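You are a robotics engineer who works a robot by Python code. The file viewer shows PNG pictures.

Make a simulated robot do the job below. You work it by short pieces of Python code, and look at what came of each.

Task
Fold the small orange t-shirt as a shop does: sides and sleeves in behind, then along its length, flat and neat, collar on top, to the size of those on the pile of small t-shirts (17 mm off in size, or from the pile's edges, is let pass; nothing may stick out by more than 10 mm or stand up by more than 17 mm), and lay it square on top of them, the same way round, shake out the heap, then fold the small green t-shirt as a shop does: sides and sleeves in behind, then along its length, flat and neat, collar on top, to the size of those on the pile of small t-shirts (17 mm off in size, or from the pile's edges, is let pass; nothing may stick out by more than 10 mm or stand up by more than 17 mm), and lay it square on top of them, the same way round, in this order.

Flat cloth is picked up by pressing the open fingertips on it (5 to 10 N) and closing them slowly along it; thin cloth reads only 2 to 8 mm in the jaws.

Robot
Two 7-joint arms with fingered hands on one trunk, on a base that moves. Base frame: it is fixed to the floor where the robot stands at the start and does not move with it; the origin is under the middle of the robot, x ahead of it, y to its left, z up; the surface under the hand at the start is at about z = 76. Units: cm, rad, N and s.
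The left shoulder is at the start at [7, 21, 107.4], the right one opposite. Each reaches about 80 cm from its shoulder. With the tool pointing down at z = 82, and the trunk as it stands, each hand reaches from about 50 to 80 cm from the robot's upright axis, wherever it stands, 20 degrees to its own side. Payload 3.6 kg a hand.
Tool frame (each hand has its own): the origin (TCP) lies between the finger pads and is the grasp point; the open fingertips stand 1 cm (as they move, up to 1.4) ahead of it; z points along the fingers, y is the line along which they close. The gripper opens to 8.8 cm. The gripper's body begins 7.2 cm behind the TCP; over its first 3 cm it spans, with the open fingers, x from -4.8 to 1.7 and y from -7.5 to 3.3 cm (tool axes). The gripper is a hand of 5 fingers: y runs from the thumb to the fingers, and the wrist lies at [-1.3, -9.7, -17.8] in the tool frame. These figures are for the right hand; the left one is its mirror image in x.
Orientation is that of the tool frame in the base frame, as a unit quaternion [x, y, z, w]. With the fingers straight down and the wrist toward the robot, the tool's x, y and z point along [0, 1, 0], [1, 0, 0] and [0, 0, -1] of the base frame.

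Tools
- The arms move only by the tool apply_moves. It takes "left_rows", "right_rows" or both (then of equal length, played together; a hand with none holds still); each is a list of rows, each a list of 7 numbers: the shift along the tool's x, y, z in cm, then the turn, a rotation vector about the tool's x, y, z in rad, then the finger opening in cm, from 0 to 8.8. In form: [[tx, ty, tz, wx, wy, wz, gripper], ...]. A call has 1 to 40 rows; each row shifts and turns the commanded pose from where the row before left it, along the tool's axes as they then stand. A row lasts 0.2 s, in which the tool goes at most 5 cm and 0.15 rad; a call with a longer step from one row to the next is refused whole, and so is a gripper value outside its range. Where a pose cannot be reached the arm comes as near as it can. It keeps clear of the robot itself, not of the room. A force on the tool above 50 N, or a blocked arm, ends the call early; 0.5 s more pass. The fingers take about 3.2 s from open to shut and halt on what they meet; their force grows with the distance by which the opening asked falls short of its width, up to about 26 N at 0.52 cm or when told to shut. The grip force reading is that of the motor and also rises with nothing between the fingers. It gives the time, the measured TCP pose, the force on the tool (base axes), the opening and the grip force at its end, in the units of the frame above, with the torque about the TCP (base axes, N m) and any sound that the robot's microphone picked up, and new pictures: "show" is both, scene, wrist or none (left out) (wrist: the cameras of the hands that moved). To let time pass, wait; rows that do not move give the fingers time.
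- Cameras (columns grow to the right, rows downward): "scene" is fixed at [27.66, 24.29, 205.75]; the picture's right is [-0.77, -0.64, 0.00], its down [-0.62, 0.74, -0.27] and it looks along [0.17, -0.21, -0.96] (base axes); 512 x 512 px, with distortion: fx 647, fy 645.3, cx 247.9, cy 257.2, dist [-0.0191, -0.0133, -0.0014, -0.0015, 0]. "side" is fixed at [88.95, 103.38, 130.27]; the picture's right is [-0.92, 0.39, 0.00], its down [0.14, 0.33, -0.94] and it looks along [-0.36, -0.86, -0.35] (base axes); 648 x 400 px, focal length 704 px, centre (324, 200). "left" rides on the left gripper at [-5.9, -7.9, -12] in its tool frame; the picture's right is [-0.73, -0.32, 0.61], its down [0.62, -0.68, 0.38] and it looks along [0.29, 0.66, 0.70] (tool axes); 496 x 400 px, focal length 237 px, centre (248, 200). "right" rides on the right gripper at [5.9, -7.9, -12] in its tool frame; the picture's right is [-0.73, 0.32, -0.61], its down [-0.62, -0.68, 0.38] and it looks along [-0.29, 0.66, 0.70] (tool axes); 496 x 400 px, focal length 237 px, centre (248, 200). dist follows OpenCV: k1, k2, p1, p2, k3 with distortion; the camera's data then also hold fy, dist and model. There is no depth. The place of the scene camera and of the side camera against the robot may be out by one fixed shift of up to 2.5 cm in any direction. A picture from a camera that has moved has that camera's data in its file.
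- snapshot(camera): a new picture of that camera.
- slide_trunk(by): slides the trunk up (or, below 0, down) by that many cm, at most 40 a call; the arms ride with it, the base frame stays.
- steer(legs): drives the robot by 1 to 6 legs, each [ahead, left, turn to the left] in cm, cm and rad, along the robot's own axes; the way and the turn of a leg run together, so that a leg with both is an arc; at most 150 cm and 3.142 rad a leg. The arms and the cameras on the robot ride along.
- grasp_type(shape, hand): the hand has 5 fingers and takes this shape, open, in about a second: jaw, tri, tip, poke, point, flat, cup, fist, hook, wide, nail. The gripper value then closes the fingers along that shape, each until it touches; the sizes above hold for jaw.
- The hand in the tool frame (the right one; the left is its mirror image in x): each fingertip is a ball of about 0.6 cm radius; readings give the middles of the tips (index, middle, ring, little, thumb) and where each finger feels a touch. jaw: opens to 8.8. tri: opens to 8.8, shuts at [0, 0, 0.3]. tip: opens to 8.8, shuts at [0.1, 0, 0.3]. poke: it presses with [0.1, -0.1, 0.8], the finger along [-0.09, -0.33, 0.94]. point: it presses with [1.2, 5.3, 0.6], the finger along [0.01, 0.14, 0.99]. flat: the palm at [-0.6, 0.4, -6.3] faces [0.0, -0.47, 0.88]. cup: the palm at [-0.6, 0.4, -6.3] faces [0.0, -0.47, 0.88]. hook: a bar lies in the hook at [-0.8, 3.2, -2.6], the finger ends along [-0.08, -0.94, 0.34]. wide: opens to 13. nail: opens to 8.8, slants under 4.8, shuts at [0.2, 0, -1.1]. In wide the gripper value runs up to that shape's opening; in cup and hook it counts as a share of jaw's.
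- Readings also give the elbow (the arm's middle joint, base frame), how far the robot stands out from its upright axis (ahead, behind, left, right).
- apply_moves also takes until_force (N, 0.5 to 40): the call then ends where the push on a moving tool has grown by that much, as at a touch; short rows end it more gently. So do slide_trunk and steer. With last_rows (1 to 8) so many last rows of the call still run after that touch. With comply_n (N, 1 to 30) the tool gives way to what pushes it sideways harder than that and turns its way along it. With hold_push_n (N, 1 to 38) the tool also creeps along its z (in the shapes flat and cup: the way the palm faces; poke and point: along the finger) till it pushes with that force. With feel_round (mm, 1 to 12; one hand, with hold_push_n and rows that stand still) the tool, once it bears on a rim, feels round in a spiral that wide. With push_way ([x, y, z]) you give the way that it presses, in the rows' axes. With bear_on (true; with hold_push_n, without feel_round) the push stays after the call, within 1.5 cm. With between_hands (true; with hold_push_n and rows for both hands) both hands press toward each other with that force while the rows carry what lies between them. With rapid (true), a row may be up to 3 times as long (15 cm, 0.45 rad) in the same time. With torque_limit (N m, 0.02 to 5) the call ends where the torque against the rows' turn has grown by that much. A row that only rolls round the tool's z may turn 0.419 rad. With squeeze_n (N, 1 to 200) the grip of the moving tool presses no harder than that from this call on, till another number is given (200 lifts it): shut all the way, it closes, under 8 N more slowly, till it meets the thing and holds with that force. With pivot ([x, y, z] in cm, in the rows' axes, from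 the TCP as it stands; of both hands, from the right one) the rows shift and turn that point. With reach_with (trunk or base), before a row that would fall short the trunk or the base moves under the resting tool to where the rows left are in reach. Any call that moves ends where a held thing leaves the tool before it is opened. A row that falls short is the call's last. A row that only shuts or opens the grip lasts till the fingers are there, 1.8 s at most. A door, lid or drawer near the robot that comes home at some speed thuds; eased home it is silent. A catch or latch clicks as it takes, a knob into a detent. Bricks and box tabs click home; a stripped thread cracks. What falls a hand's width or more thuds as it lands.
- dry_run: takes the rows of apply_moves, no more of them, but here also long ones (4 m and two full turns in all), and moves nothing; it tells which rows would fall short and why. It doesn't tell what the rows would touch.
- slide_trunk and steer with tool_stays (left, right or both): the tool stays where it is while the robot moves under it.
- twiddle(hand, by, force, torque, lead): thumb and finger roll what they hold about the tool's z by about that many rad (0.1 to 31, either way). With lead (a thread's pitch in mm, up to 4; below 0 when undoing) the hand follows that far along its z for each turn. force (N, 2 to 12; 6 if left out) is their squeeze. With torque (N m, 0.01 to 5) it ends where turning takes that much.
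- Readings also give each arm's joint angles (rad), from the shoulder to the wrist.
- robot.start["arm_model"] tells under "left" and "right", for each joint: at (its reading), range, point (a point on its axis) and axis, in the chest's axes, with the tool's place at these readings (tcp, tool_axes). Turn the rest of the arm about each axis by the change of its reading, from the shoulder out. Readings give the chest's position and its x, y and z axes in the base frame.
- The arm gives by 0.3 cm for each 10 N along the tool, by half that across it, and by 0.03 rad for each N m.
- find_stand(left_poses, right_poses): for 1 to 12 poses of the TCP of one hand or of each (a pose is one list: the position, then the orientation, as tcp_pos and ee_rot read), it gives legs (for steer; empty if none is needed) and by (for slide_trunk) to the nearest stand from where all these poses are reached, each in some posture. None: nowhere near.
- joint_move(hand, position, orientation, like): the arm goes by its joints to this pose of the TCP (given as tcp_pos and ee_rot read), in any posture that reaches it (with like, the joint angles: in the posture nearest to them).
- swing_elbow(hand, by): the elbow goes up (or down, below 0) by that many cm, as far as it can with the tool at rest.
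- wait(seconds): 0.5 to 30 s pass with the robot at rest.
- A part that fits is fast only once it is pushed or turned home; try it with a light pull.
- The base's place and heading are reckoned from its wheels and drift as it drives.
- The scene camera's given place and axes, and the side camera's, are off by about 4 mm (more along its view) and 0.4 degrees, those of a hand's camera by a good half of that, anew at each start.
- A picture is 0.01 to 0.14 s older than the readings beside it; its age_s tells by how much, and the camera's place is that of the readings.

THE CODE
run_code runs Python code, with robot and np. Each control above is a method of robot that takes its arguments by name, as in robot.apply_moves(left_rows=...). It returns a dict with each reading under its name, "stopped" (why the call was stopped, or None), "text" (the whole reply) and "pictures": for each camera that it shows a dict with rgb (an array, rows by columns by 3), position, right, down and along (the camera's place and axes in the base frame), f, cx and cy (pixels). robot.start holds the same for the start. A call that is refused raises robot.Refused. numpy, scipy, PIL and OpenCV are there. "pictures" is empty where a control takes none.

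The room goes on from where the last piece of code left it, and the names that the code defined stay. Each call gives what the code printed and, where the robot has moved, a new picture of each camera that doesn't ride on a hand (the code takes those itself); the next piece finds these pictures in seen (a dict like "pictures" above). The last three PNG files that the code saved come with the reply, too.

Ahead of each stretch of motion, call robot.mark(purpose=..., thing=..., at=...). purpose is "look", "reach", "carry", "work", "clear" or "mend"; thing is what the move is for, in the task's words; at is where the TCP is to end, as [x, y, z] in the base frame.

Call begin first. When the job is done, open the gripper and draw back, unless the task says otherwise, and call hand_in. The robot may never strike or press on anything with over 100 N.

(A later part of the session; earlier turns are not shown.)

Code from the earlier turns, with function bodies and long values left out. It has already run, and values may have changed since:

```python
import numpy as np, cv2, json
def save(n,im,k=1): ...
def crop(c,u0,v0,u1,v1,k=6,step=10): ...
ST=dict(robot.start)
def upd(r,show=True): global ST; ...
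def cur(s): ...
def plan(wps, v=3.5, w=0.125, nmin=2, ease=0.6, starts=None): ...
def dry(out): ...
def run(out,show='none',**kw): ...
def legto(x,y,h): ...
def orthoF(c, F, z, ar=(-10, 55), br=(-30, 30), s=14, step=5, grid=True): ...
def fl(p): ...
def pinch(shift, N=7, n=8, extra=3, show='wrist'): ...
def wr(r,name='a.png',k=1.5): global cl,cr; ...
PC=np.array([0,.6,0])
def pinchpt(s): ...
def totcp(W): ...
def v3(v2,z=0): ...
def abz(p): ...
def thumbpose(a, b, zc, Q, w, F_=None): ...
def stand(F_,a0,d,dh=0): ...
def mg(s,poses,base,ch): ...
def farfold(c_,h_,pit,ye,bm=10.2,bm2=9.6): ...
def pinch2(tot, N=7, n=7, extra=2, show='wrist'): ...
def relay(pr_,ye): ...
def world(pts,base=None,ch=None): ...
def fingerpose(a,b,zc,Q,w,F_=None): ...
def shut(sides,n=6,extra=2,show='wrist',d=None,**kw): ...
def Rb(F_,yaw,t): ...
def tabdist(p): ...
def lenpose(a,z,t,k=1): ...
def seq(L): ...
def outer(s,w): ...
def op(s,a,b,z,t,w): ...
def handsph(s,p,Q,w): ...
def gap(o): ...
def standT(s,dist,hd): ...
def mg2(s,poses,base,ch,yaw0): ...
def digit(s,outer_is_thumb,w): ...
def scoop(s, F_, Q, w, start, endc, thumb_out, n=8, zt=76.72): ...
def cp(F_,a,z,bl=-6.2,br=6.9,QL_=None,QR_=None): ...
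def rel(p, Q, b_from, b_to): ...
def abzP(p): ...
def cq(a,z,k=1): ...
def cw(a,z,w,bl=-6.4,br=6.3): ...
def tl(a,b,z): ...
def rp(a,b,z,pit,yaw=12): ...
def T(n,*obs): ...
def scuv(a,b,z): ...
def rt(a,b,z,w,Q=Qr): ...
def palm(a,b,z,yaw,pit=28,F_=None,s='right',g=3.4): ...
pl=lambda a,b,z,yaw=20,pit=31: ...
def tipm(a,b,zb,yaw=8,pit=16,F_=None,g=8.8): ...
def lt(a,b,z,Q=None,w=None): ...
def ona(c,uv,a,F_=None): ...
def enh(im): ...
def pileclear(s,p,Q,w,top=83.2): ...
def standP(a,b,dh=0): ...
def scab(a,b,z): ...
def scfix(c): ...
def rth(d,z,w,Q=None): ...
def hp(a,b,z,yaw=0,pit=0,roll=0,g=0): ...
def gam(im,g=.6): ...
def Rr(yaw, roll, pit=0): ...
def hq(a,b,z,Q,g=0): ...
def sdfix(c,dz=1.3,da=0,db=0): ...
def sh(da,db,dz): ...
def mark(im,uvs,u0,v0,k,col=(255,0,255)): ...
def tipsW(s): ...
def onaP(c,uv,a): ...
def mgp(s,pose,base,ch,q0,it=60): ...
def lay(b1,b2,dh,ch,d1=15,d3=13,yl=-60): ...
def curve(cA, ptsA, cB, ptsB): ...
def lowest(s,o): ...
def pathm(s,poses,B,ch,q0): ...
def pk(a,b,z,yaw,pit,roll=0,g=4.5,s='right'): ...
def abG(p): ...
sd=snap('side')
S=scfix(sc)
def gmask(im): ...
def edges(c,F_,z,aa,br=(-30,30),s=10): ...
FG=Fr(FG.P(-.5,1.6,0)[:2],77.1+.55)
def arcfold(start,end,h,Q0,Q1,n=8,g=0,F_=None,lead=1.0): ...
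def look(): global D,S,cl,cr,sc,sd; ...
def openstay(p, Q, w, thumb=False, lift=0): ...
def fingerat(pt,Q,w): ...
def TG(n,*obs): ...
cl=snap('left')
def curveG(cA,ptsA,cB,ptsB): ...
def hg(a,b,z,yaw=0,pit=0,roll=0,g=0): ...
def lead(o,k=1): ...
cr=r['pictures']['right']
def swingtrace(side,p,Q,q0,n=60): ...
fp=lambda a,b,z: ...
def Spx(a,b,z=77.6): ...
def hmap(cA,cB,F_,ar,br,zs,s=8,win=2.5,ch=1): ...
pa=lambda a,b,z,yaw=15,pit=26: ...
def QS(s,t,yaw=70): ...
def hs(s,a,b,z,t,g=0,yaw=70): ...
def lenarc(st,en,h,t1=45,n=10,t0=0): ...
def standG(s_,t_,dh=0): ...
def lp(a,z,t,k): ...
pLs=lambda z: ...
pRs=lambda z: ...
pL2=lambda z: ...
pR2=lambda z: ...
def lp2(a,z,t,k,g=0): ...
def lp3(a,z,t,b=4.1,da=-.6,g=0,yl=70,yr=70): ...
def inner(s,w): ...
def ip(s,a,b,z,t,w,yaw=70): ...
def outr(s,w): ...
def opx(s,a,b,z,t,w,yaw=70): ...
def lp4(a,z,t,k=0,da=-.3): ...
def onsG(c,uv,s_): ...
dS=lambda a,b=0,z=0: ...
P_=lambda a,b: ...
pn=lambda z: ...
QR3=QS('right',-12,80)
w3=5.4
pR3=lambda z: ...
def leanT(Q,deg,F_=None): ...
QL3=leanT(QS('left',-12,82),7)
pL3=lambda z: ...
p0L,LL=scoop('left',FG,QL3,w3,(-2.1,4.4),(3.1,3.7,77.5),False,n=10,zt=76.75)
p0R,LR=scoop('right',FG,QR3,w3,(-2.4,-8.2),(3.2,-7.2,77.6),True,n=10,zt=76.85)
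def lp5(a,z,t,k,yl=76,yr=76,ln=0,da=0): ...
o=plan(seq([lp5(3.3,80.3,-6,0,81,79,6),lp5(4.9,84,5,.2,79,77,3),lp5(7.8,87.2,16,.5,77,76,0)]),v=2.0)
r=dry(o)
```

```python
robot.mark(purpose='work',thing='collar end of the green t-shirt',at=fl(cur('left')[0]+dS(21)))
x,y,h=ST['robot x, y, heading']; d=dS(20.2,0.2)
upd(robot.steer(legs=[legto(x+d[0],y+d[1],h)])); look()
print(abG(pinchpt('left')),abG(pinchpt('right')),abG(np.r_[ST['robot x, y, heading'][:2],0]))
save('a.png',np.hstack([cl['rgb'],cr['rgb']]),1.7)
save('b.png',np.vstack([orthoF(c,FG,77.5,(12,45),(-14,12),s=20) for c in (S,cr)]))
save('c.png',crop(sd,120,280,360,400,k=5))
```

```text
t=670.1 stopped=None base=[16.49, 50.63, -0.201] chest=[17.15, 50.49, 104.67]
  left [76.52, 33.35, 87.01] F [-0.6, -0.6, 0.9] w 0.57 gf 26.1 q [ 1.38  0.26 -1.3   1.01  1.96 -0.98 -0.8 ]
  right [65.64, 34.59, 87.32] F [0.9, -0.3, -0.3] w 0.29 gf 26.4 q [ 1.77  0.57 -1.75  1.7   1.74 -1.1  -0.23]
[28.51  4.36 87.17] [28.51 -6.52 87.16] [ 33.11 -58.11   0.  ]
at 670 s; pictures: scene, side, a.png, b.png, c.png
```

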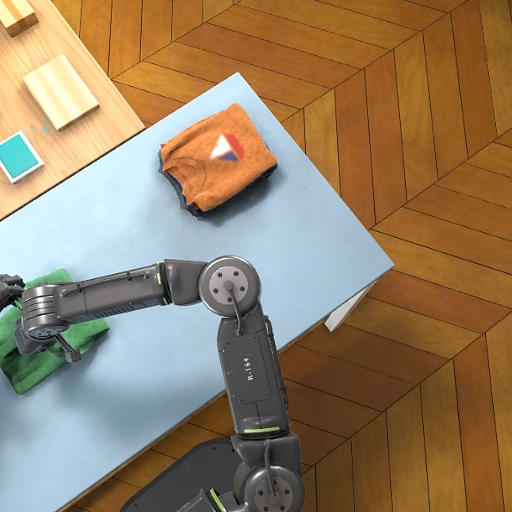

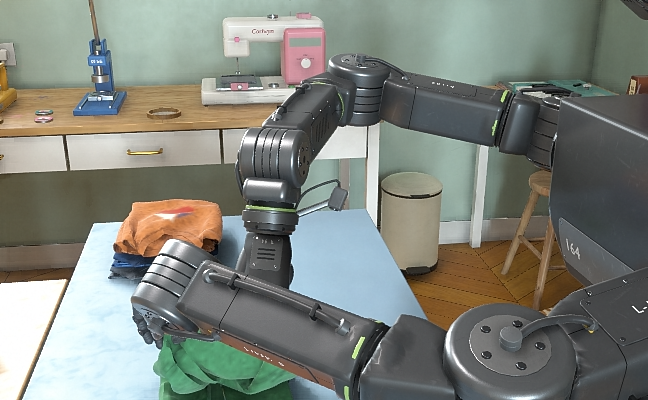

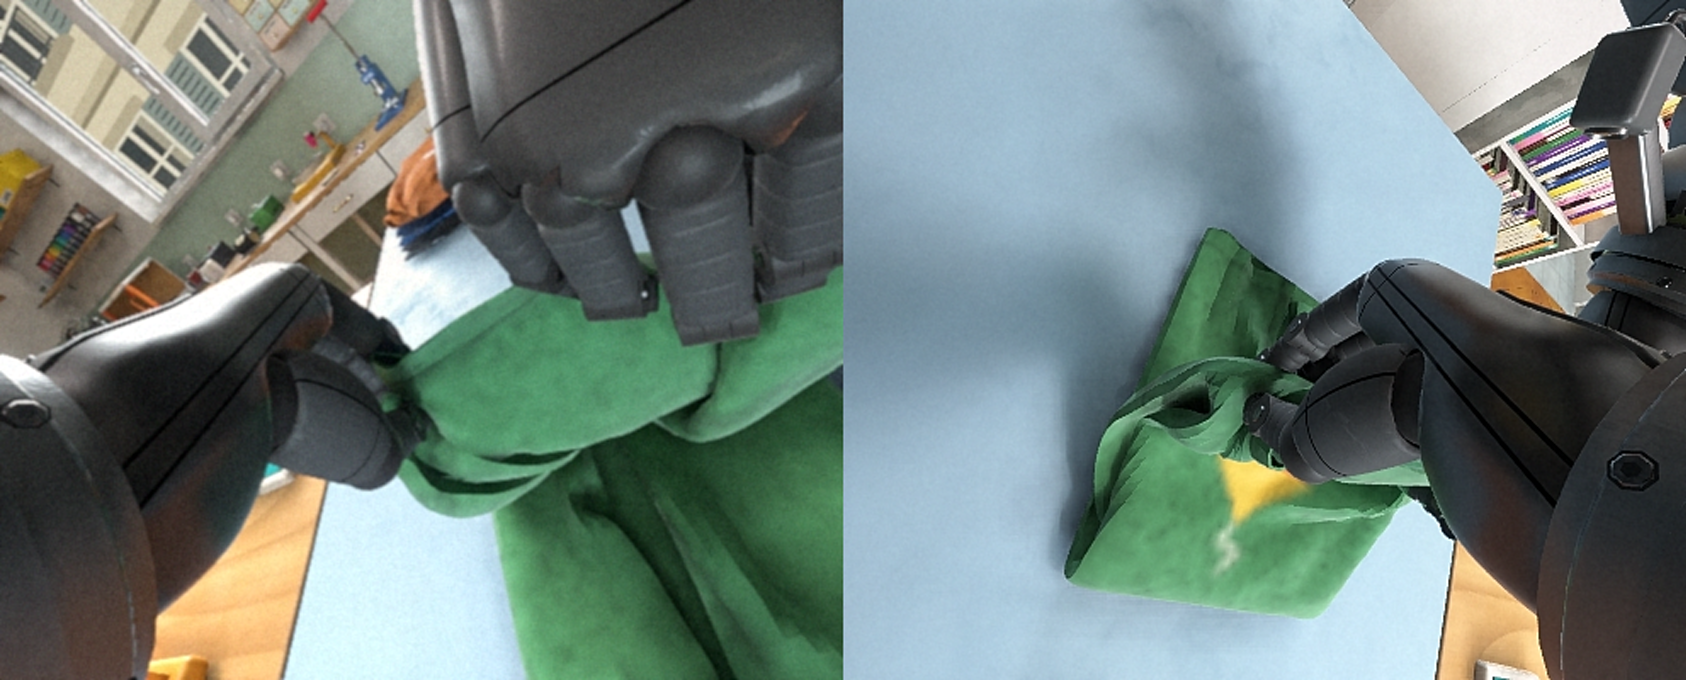

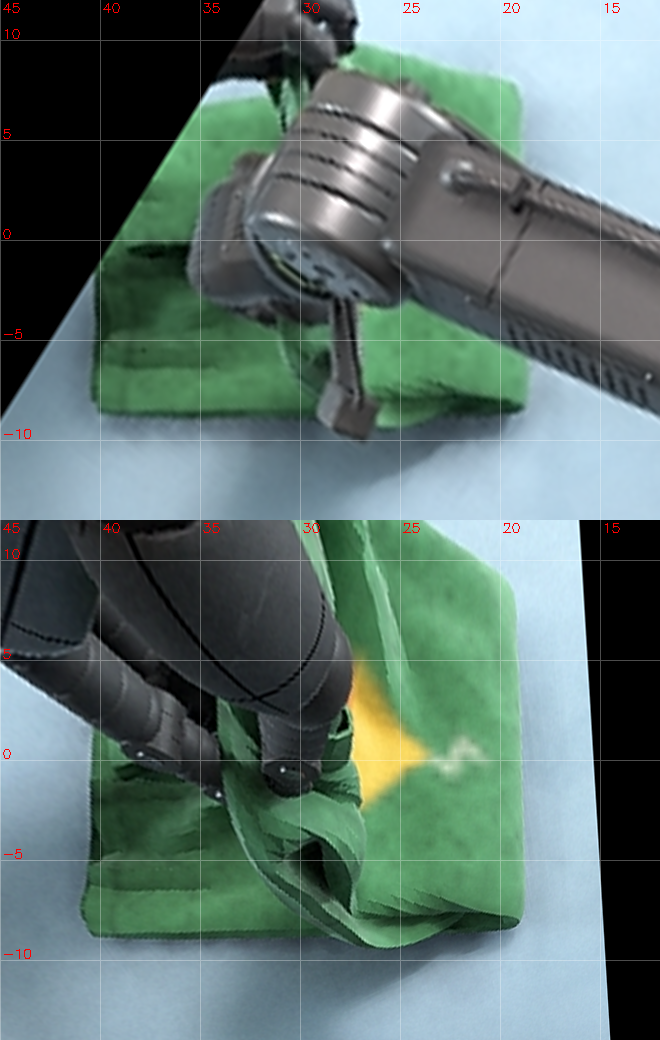

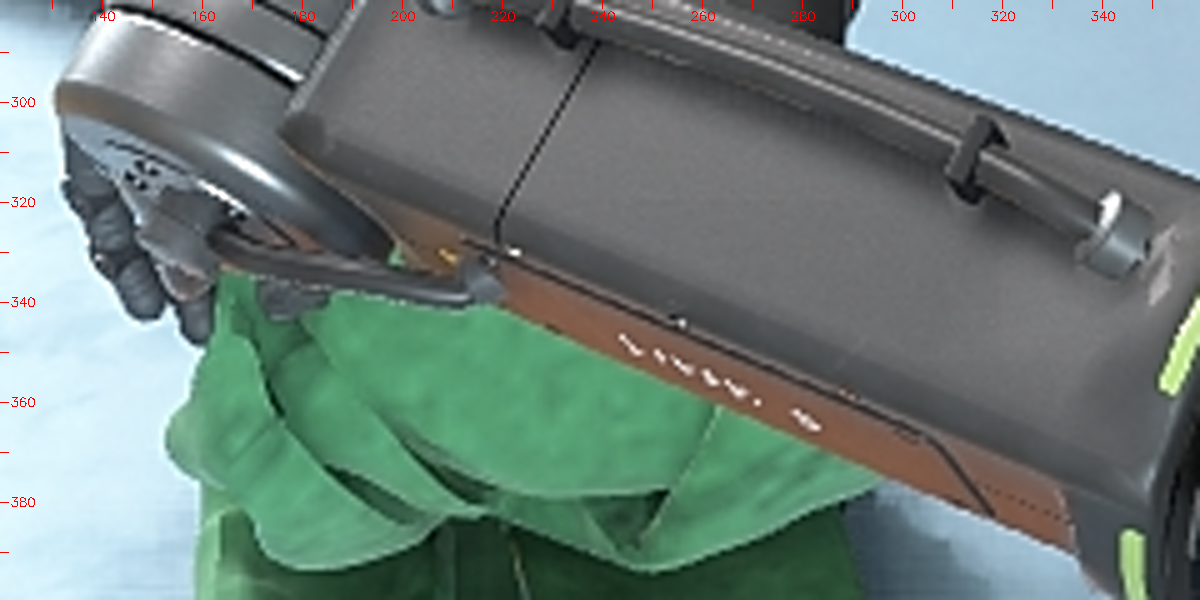

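```python
o=plan(seq([lp5(31.5,85.9,25,.7,75,75),lp5(34.3,83.8,34,.7,73,73)]),v=1.5); print(gap(o).round(1)); r=dry(o)
robot.mark(purpose='work',thing='collar end of the green t-shirt',at=fl(o['left'][-1][0]))
if 'short' not in r['text'][:80]:
    run(o); look()
    save('a.png',np.hstack([cl['rgb'],cr['rgb']]),1.7)
    save('b.png',np.vstack([orthoF(c,FG,77.8,(12,45),(-14,12),s=20) for c in (S,cr)]))
```

```text
[3.9 3.8 3.8 3.8 3.8 3.7 3.7]
every row is in reach
left fingertips at the last pose, as now bent (base frame): [[77.3, 38.2, 83.8], [78.8, 37.5, 83.6], [80.0, 38.7, 83.3], [81.4, 39.1, 84.1], [78.2, 38.7, 84.0]]
right fingertips at the last pose, as now bent (base frame): [[66.9, 41.1, 83.1], [68.0, 40.4, 83.6], [69.1, 39.4, 84.3], [70.4, 39.5, 85.4], [67.0, 40.8, 84.1]]
t=672.2 stopped=None base=[16.5, 50.64, -0.201] chest=[17.15, 50.51, 104.67]
  left [77.67, 38.98, 83.48] F [0.2, -1.7, 2.0] w 0.55 gf 26.1 q [ 1.12  0.41 -1.06  1.05  2.15 -0.95 -1.07]
  right [66.88, 40.43, 84.12] F [0.4, -0.5, -1.5] w 0.29 gf 25.6 q [ 1.78  0.19 -1.85  1.48  1.63 -1.27 -0.03]
at 672 s; pictures: scene, side, a.png, b.png
```

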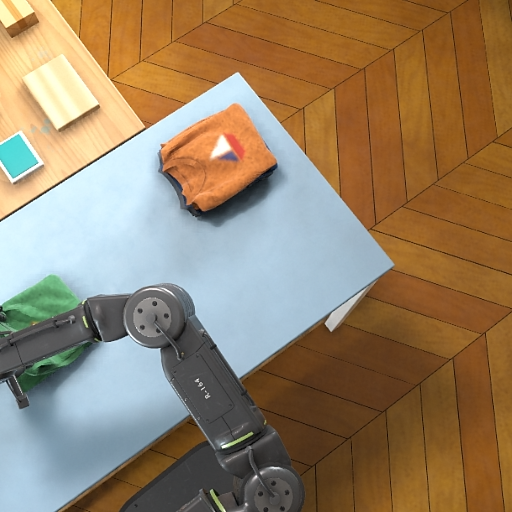

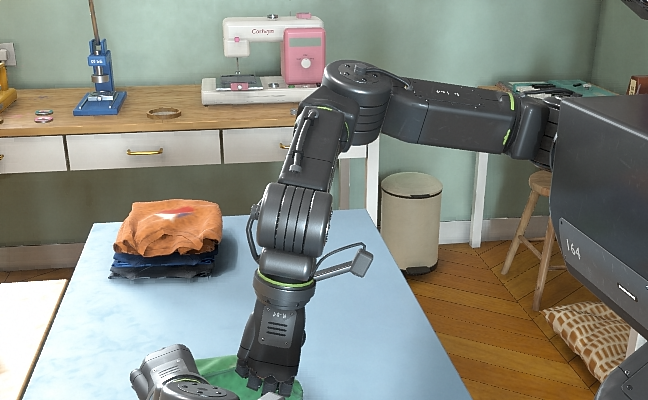

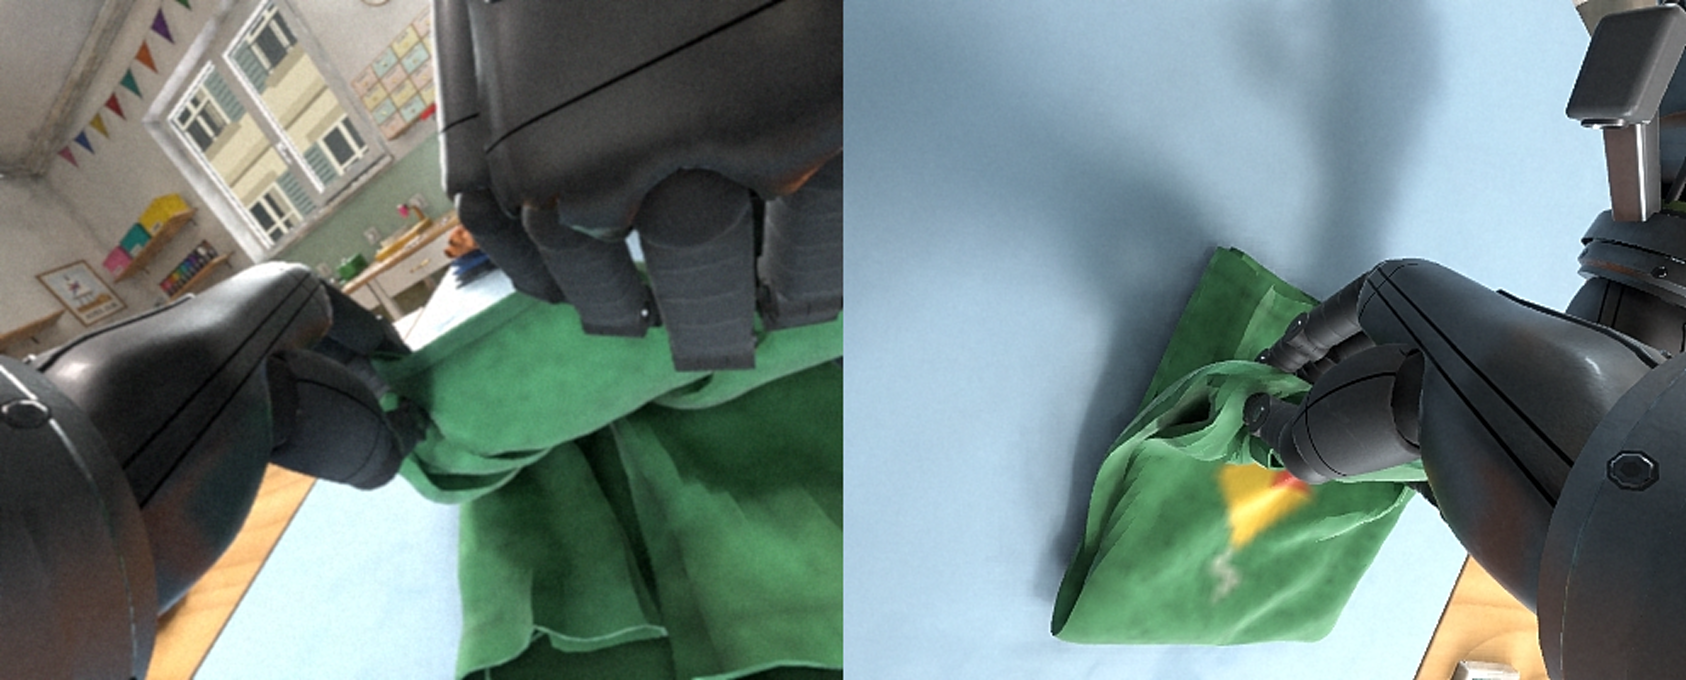

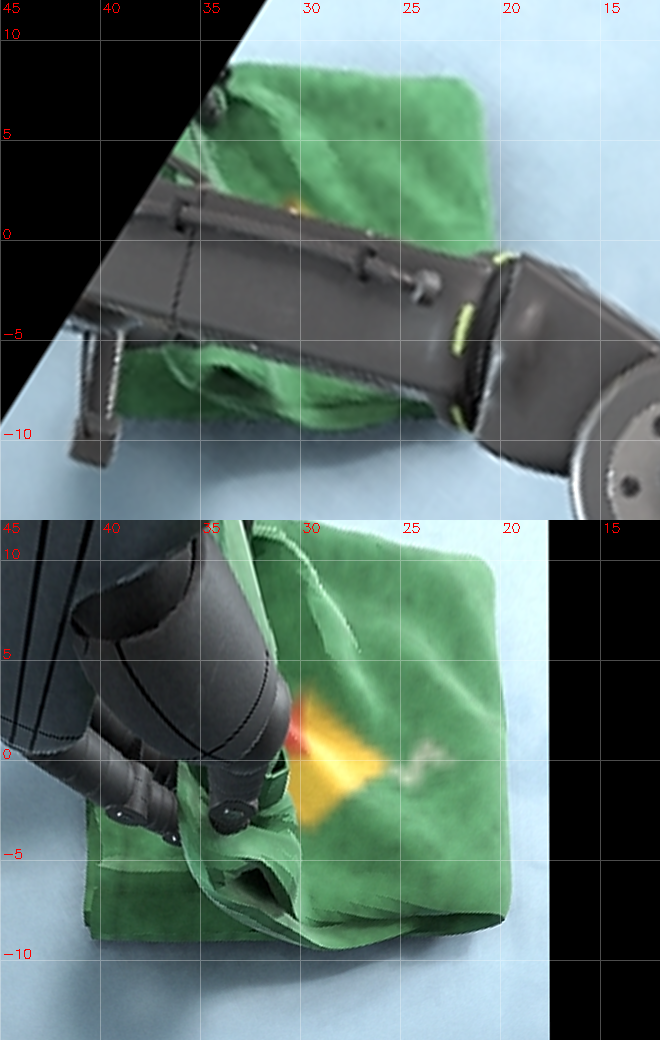

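```python
o=plan(seq([lp5(35.0,82.3,38,.6,72,72,da=1.3),lp5(35.6,80.4,42,.5,72,72,da=1.5)]),v=1.0); print(gap(o).round(1),lowest('left',o),lowest('right',o)); r=dry(o)
if 'short' not in r['text'][:80]:
    run(o); look()
    save('a.png',np.hstack([cl['rgb'],cr['rgb']]),1.7)
    save('b.png',np.vstack([orthoF(c,FG,78.5,(12,45),(-14,12),s=20) for c in (S,cr)]))
```

```text
[3.7 3.4 3.  2.8 2.6 2.6 2.6] 78.58631193826571 79.24798467049386
every row is in reach
left fingertips at the last pose, as now bent (base frame): [[77.4, 39.5, 80.4], [78.9, 38.8, 80.3], [80.1, 39.9, 79.8], [81.4, 40.5, 80.3], [78.3, 40.0, 80.5]]
right fingertips at the last pose, as now bent (base frame): [[67.4, 43.8, 79.7], [68.5, 43.1, 80.2], [69.6, 42.2, 81.1], [70.8, 42.5, 82.1], [67.5, 43.6, 80.7]]
t=674.6 stopped=None base=[16.5, 50.64, -0.201] chest=[17.15, 50.55, 104.77]
  left [77.76, 40.19, 80.01] F [0.1, -1.5, 3.8] w 0.55 gf 25.8 q [ 0.98  0.38 -0.94  0.94  2.27 -1.   -1.28]
  right [67.36, 43.26, 80.74] F [0.4, -1.1, -1.9] w 0.29 gf 26.2 q [ 1.77 -0.02 -1.99  1.32  1.66 -1.27  0.  ]
at 676 s; pictures: scene, side, a.png, b.png
```

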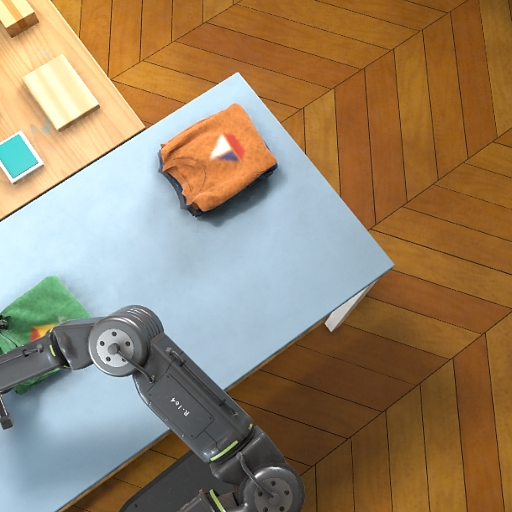

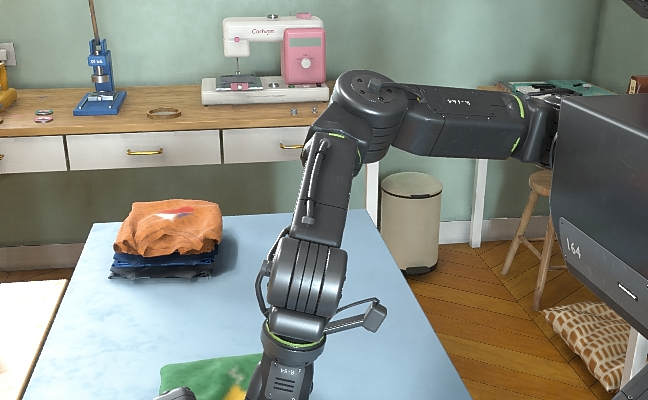

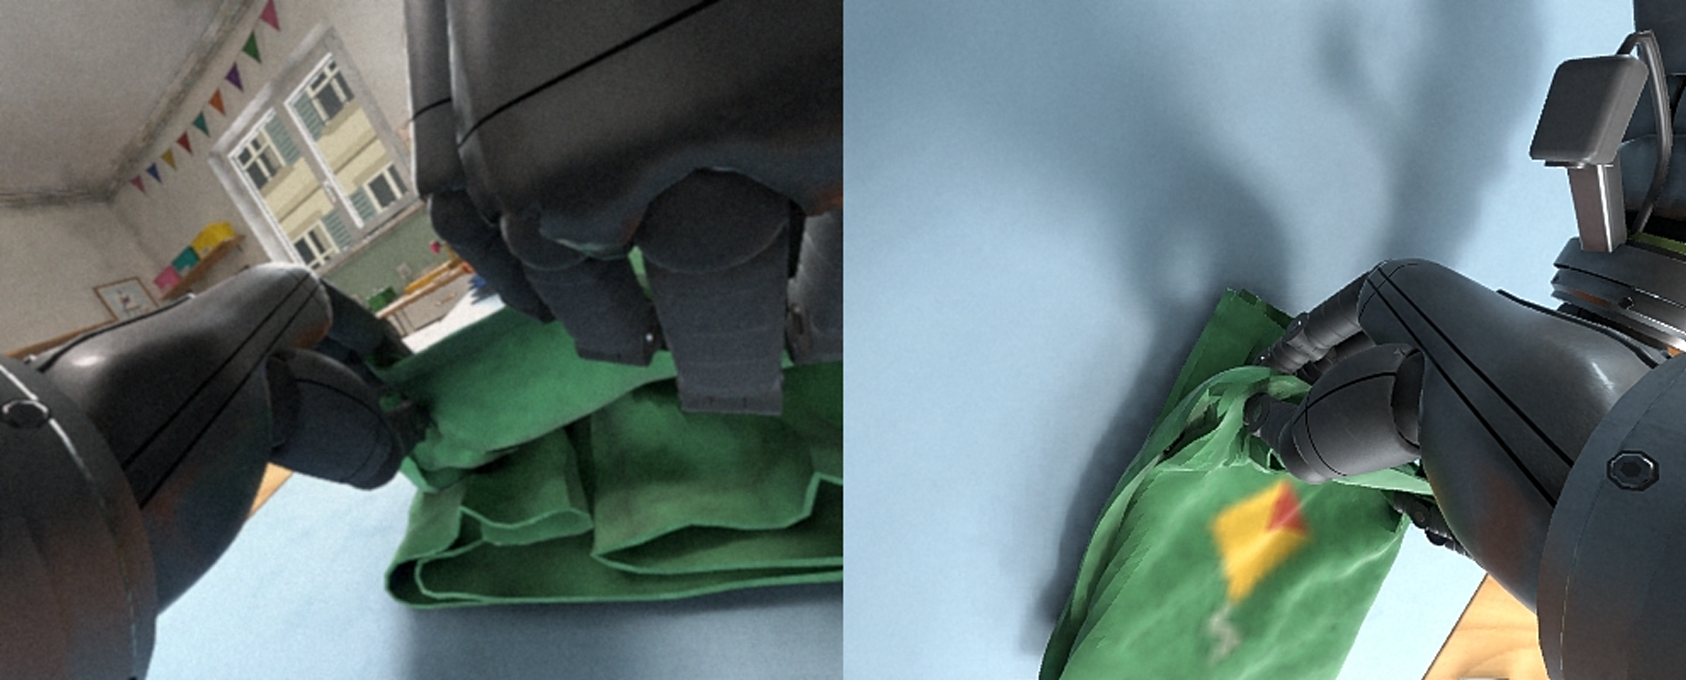

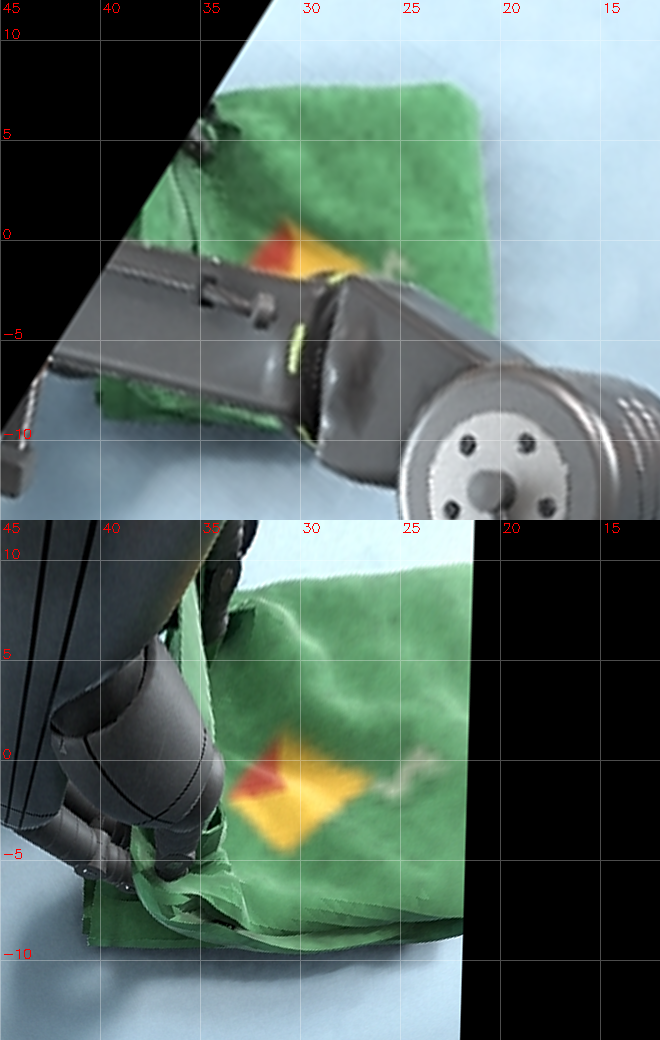

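```python
W={'left':[ip('left',36.3,4.0,79.8,40,1.3,72),ip('left',37.2,4.0,79.7,32,4.3,75),opx('left',32.6,4.5,81.6,16,6.3,82),opx('left',32.3,4.3,80.5,4,7.8,85)],
   'right':[ip('right',37.7,-6.5,79.8,40,1.3,72),ip('right',38.4,-6.4,79.7,32,4.3,75),opx('right',33.6,-6.9,81.6,16,6.3,82),opx('right',33.2,-6.5,80.6,4,7.8,85)]}
o=plan(W,v=1.1); print(gap(o).round(1),round(lowest('left',o),1),round(lowest('right',o),1)); r=dry(o)
robot.mark(purpose='work',thing='collar of the green t-shirt',at=fl(W['left'][-1][0]))
if 'short' not in r['text'][:80] and gap(o).min()>1.2:
    run(o); look()
    print([abG(t).round(1) for t in tipsW('right')]);print([abG(t).round(1) for t in tipsW('left')])
    save('a.png',np.hstack([cl['rgb'],cr['rgb']]),1.7)
```

```text
[2.5 2.2 2.  1.9 2.  2.1 2.3 2.4 2.5 2.7 2.9 3.1 3.2 3.2 3.2 3.2 3.2] 78.8 78.7
every row is in reach
left fingertips at the last pose, as now bent (base frame): [[77.3, 40.3, 80.4], [78.7, 39.4, 80.1], [80.1, 40.2, 80.5], [81.3, 40.0, 81.5], [78.2, 40.4, 80.9]]
right fingertips at the last pose, as now bent (base frame): [[68.1, 45.1, 80.1], [69.4, 44.4, 80.2], [70.6, 43.4, 80.4], [71.8, 43.2, 81.5], [68.3, 44.3, 80.7]]
t=679.8 stopped=None base=[16.5, 50.64, -0.201] chest=[17.16, 50.48, 104.63]
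  left [77.91, 40.89, 80.5] F [-0.1, -0.2, 0.3] w 7.8 gf 0.0 q [ 1.34  0.31 -1.32  0.94  1.89 -1.16 -1.02]
  right [68.32, 43.82, 80.58] F [-0.1, 0.1, -0.3] w 7.9 gf 0.0 q [ 1.56  0.37 -1.73  1.49  1.81 -0.88 -0.45]
[array([42.1, -6.1, 79.9]), array([41.9, -4.8, 80. ]), array([41.8, -3.4, 80.2]), array([41.7, -2.1, 81.7]), array([33. , -6.4, 80.6])]
[array([32.2,  3.9, 80.4]), array([32.4,  5.2, 80.4]), array([32.5,  6.6, 80.8]), array([33. ,  7.9, 82. ]), array([41.3,  3.5, 80. ])]
at 681 s; pictures: scene, side, a.png
```

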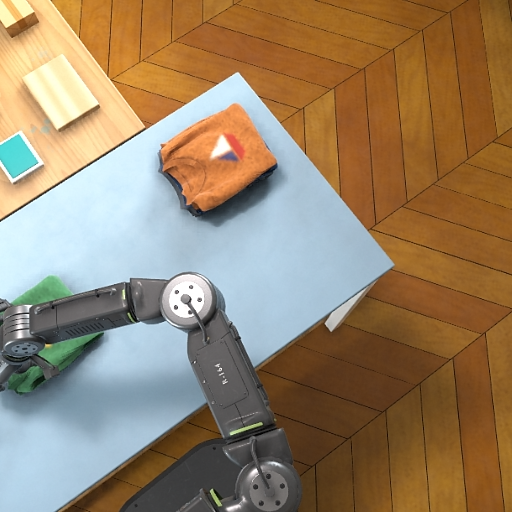

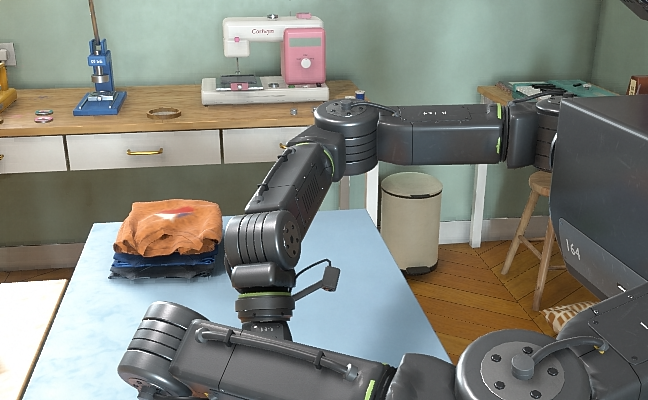

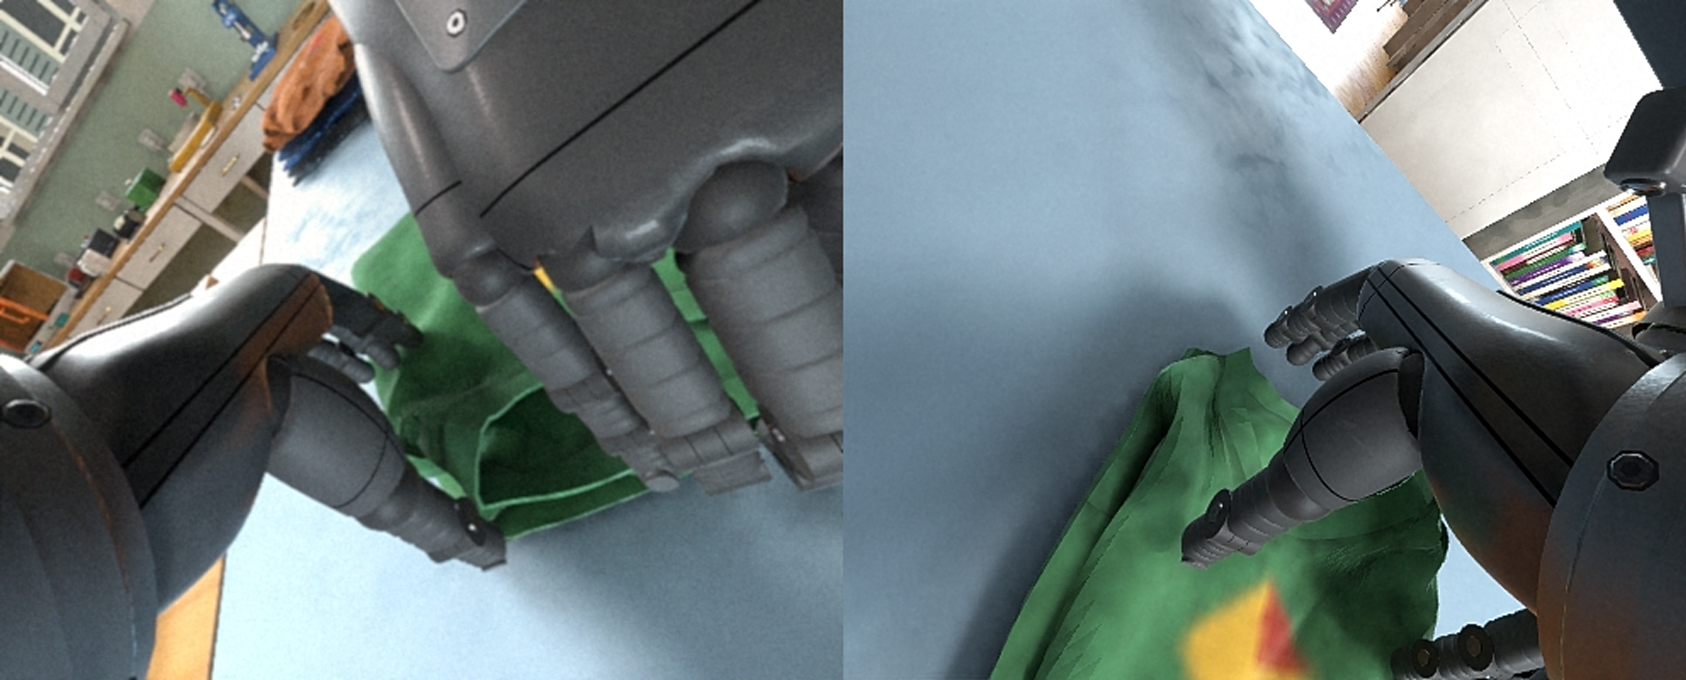

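```python
W={'left':[opx('left',34.5,4.6,83,6,7.2,82),opx('left',42,6.0,85.5,14,5,70)],
   'right':[opx('right',35,-7,83,6,7.2,82),opx('right',39,-12,86,8,5,62)]}
o=plan(W,v=2.2); print(gap(o).round(1)); r=dry(o)
robot.mark(purpose='clear',thing='collar of the green t-shirt',at=fl(W['left'][-1][0]))
if 'short' not in r['text'][:80] and gap(o).min()>1.2:
    run(o); look()
    save('a.png',np.hstack([cl['rgb'],cr['rgb']]),1.7)
    save('b.png',np.vstack([orthoF(c,FG,78.5,(15,48),(-14,12),s=18) for c in (S,cl,cr)]))
    save('c.png',crop(sd,140,340,320,400,k=7))
```

```text
[3.2 3.2 3.2 3.6 4.5 5.7 6.8 7.4]
every row is in reach
left fingertips at the last pose, as now bent (base frame): [[80.7, 44.2, 85.8], [82.0, 44.5, 85.8], [83.5, 44.6, 86.0], [84.8, 45.4, 87.1], [79.9, 53.1, 83.9]]
right fingertips at the last pose, as now bent (base frame): [[67.3, 52.6, 85.0], [68.4, 51.7, 85.0], [69.4, 50.8, 85.4], [70.4, 50.1, 86.9], [61.8, 45.4, 86.1]]
t=682.7 stopped=None base=[16.5, 50.64, -0.201] chest=[17.15, 50.54, 104.67]
  left [80.53, 48.71, 85.12] F [-0.1, -1.3, 0.5] w 4.97 gf 0.1 q [ 1.32  0.58 -1.24  1.11  1.99 -1.08 -0.88]
  right [64.79, 49.0, 85.83] F [0.8, -0.4, -0.1] w 4.86 gf 0.0 q [ 1.83  0.26 -1.86  1.75  1.48 -0.86  0.49]
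at 683 s; pictures: scene, side, a.png, b.png, c.png
```

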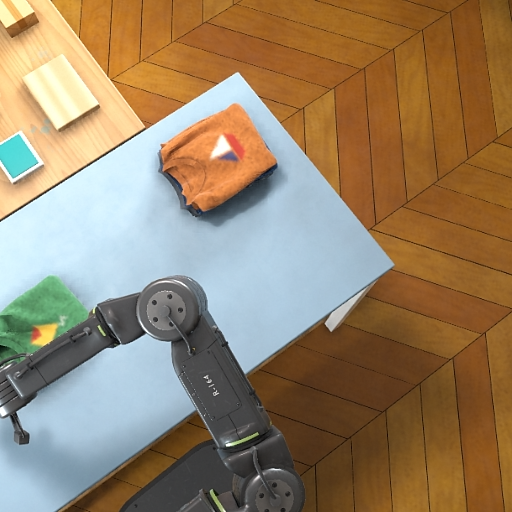

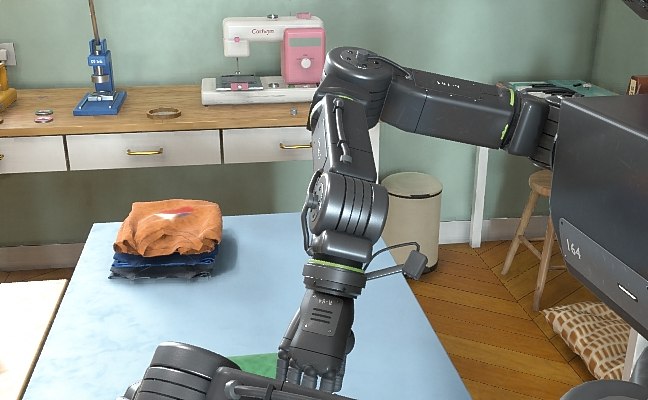

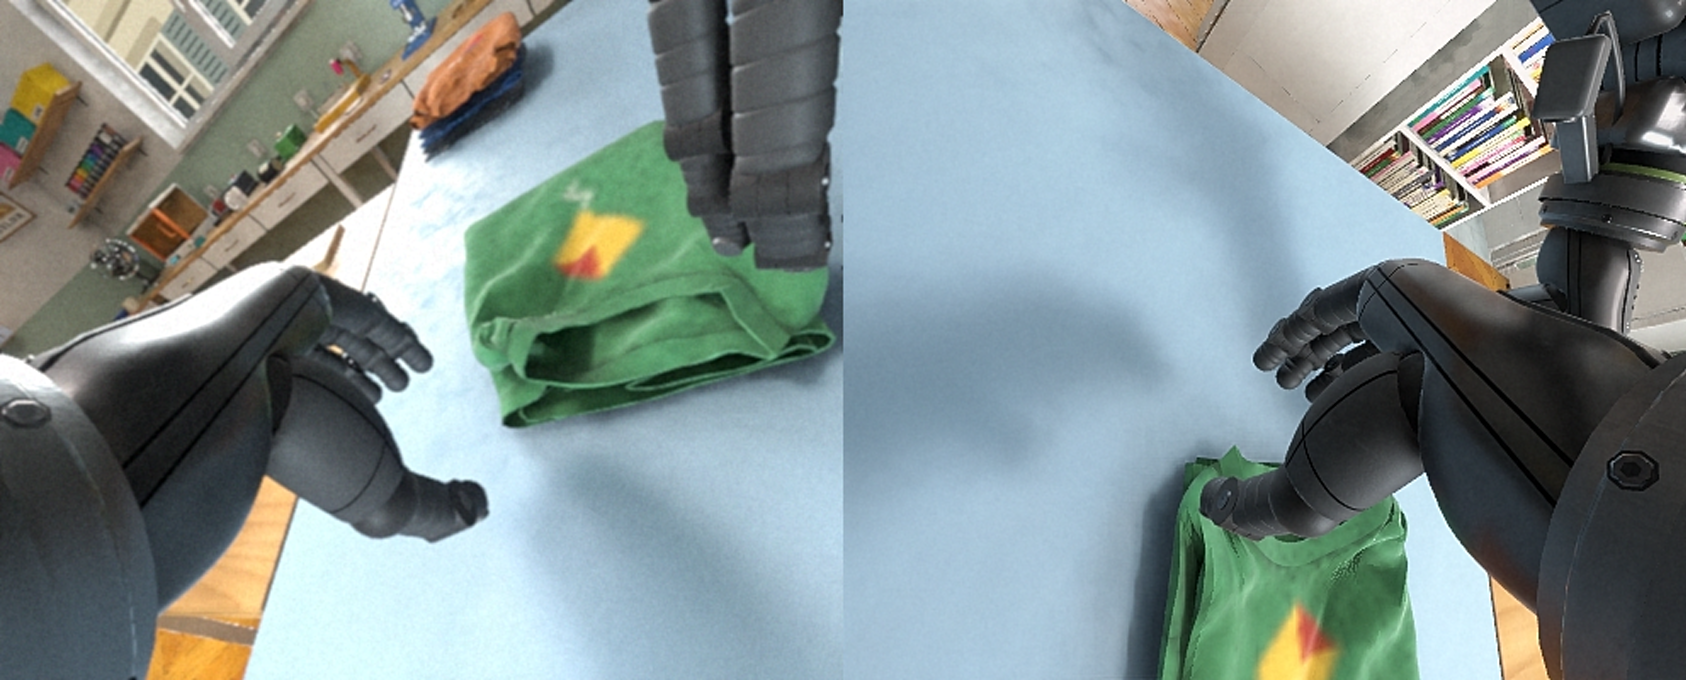

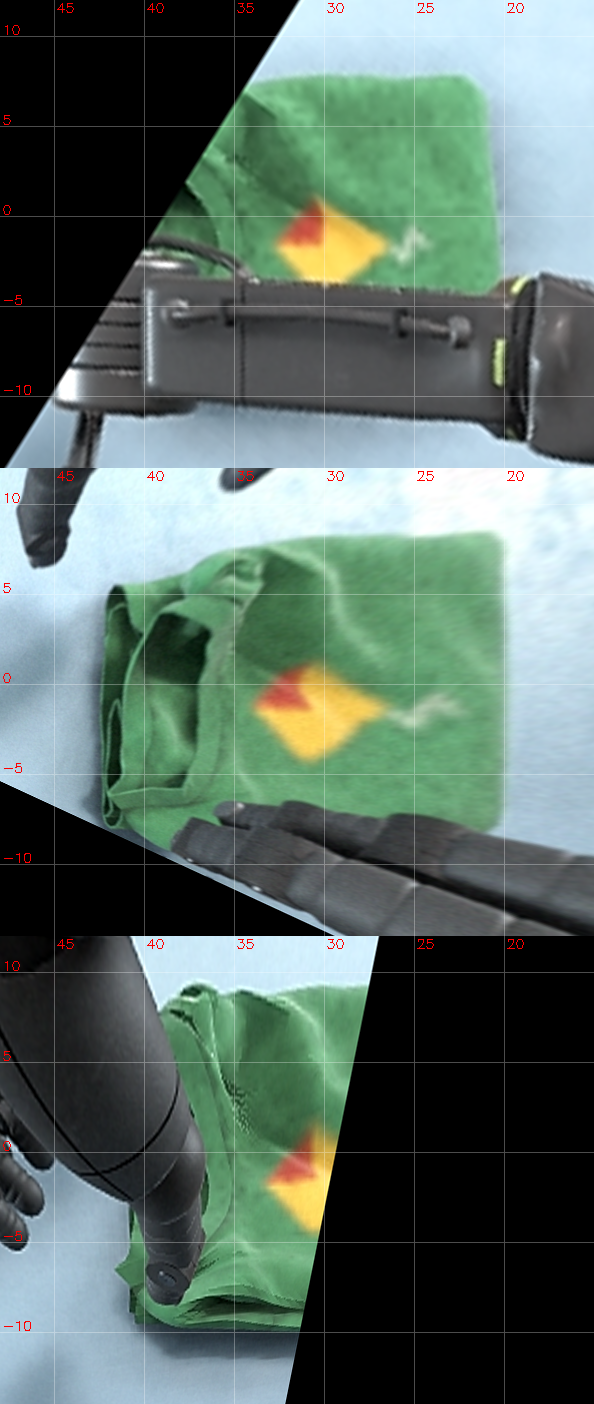

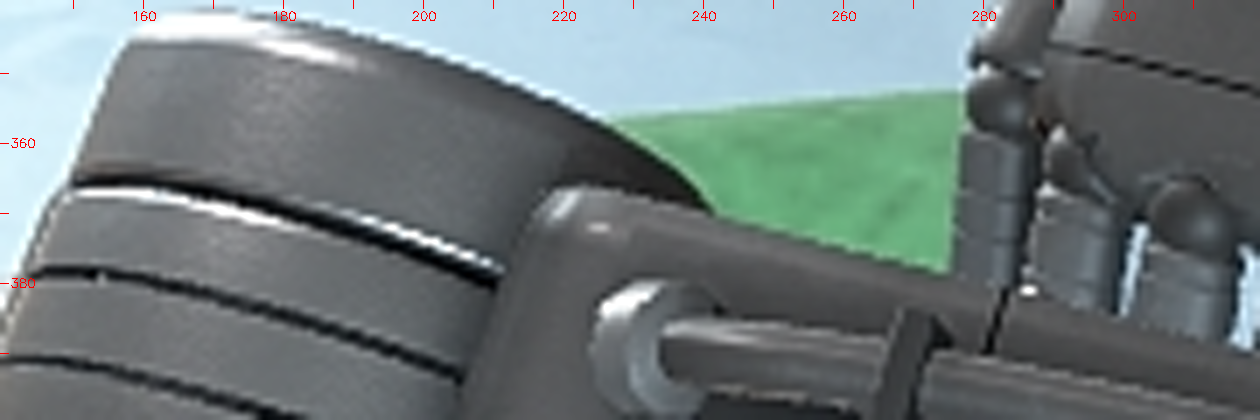

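```python
save('a.png',crop(cl,262,140,402,262,k=9))
save('b.png',crop(cr,180,250,350,400,k=7))
save('c.png',crop(S,0,295,45,355,k=14,step=5))
```

```text
at 683 s; pictures: a.png, b.png, c.png
```

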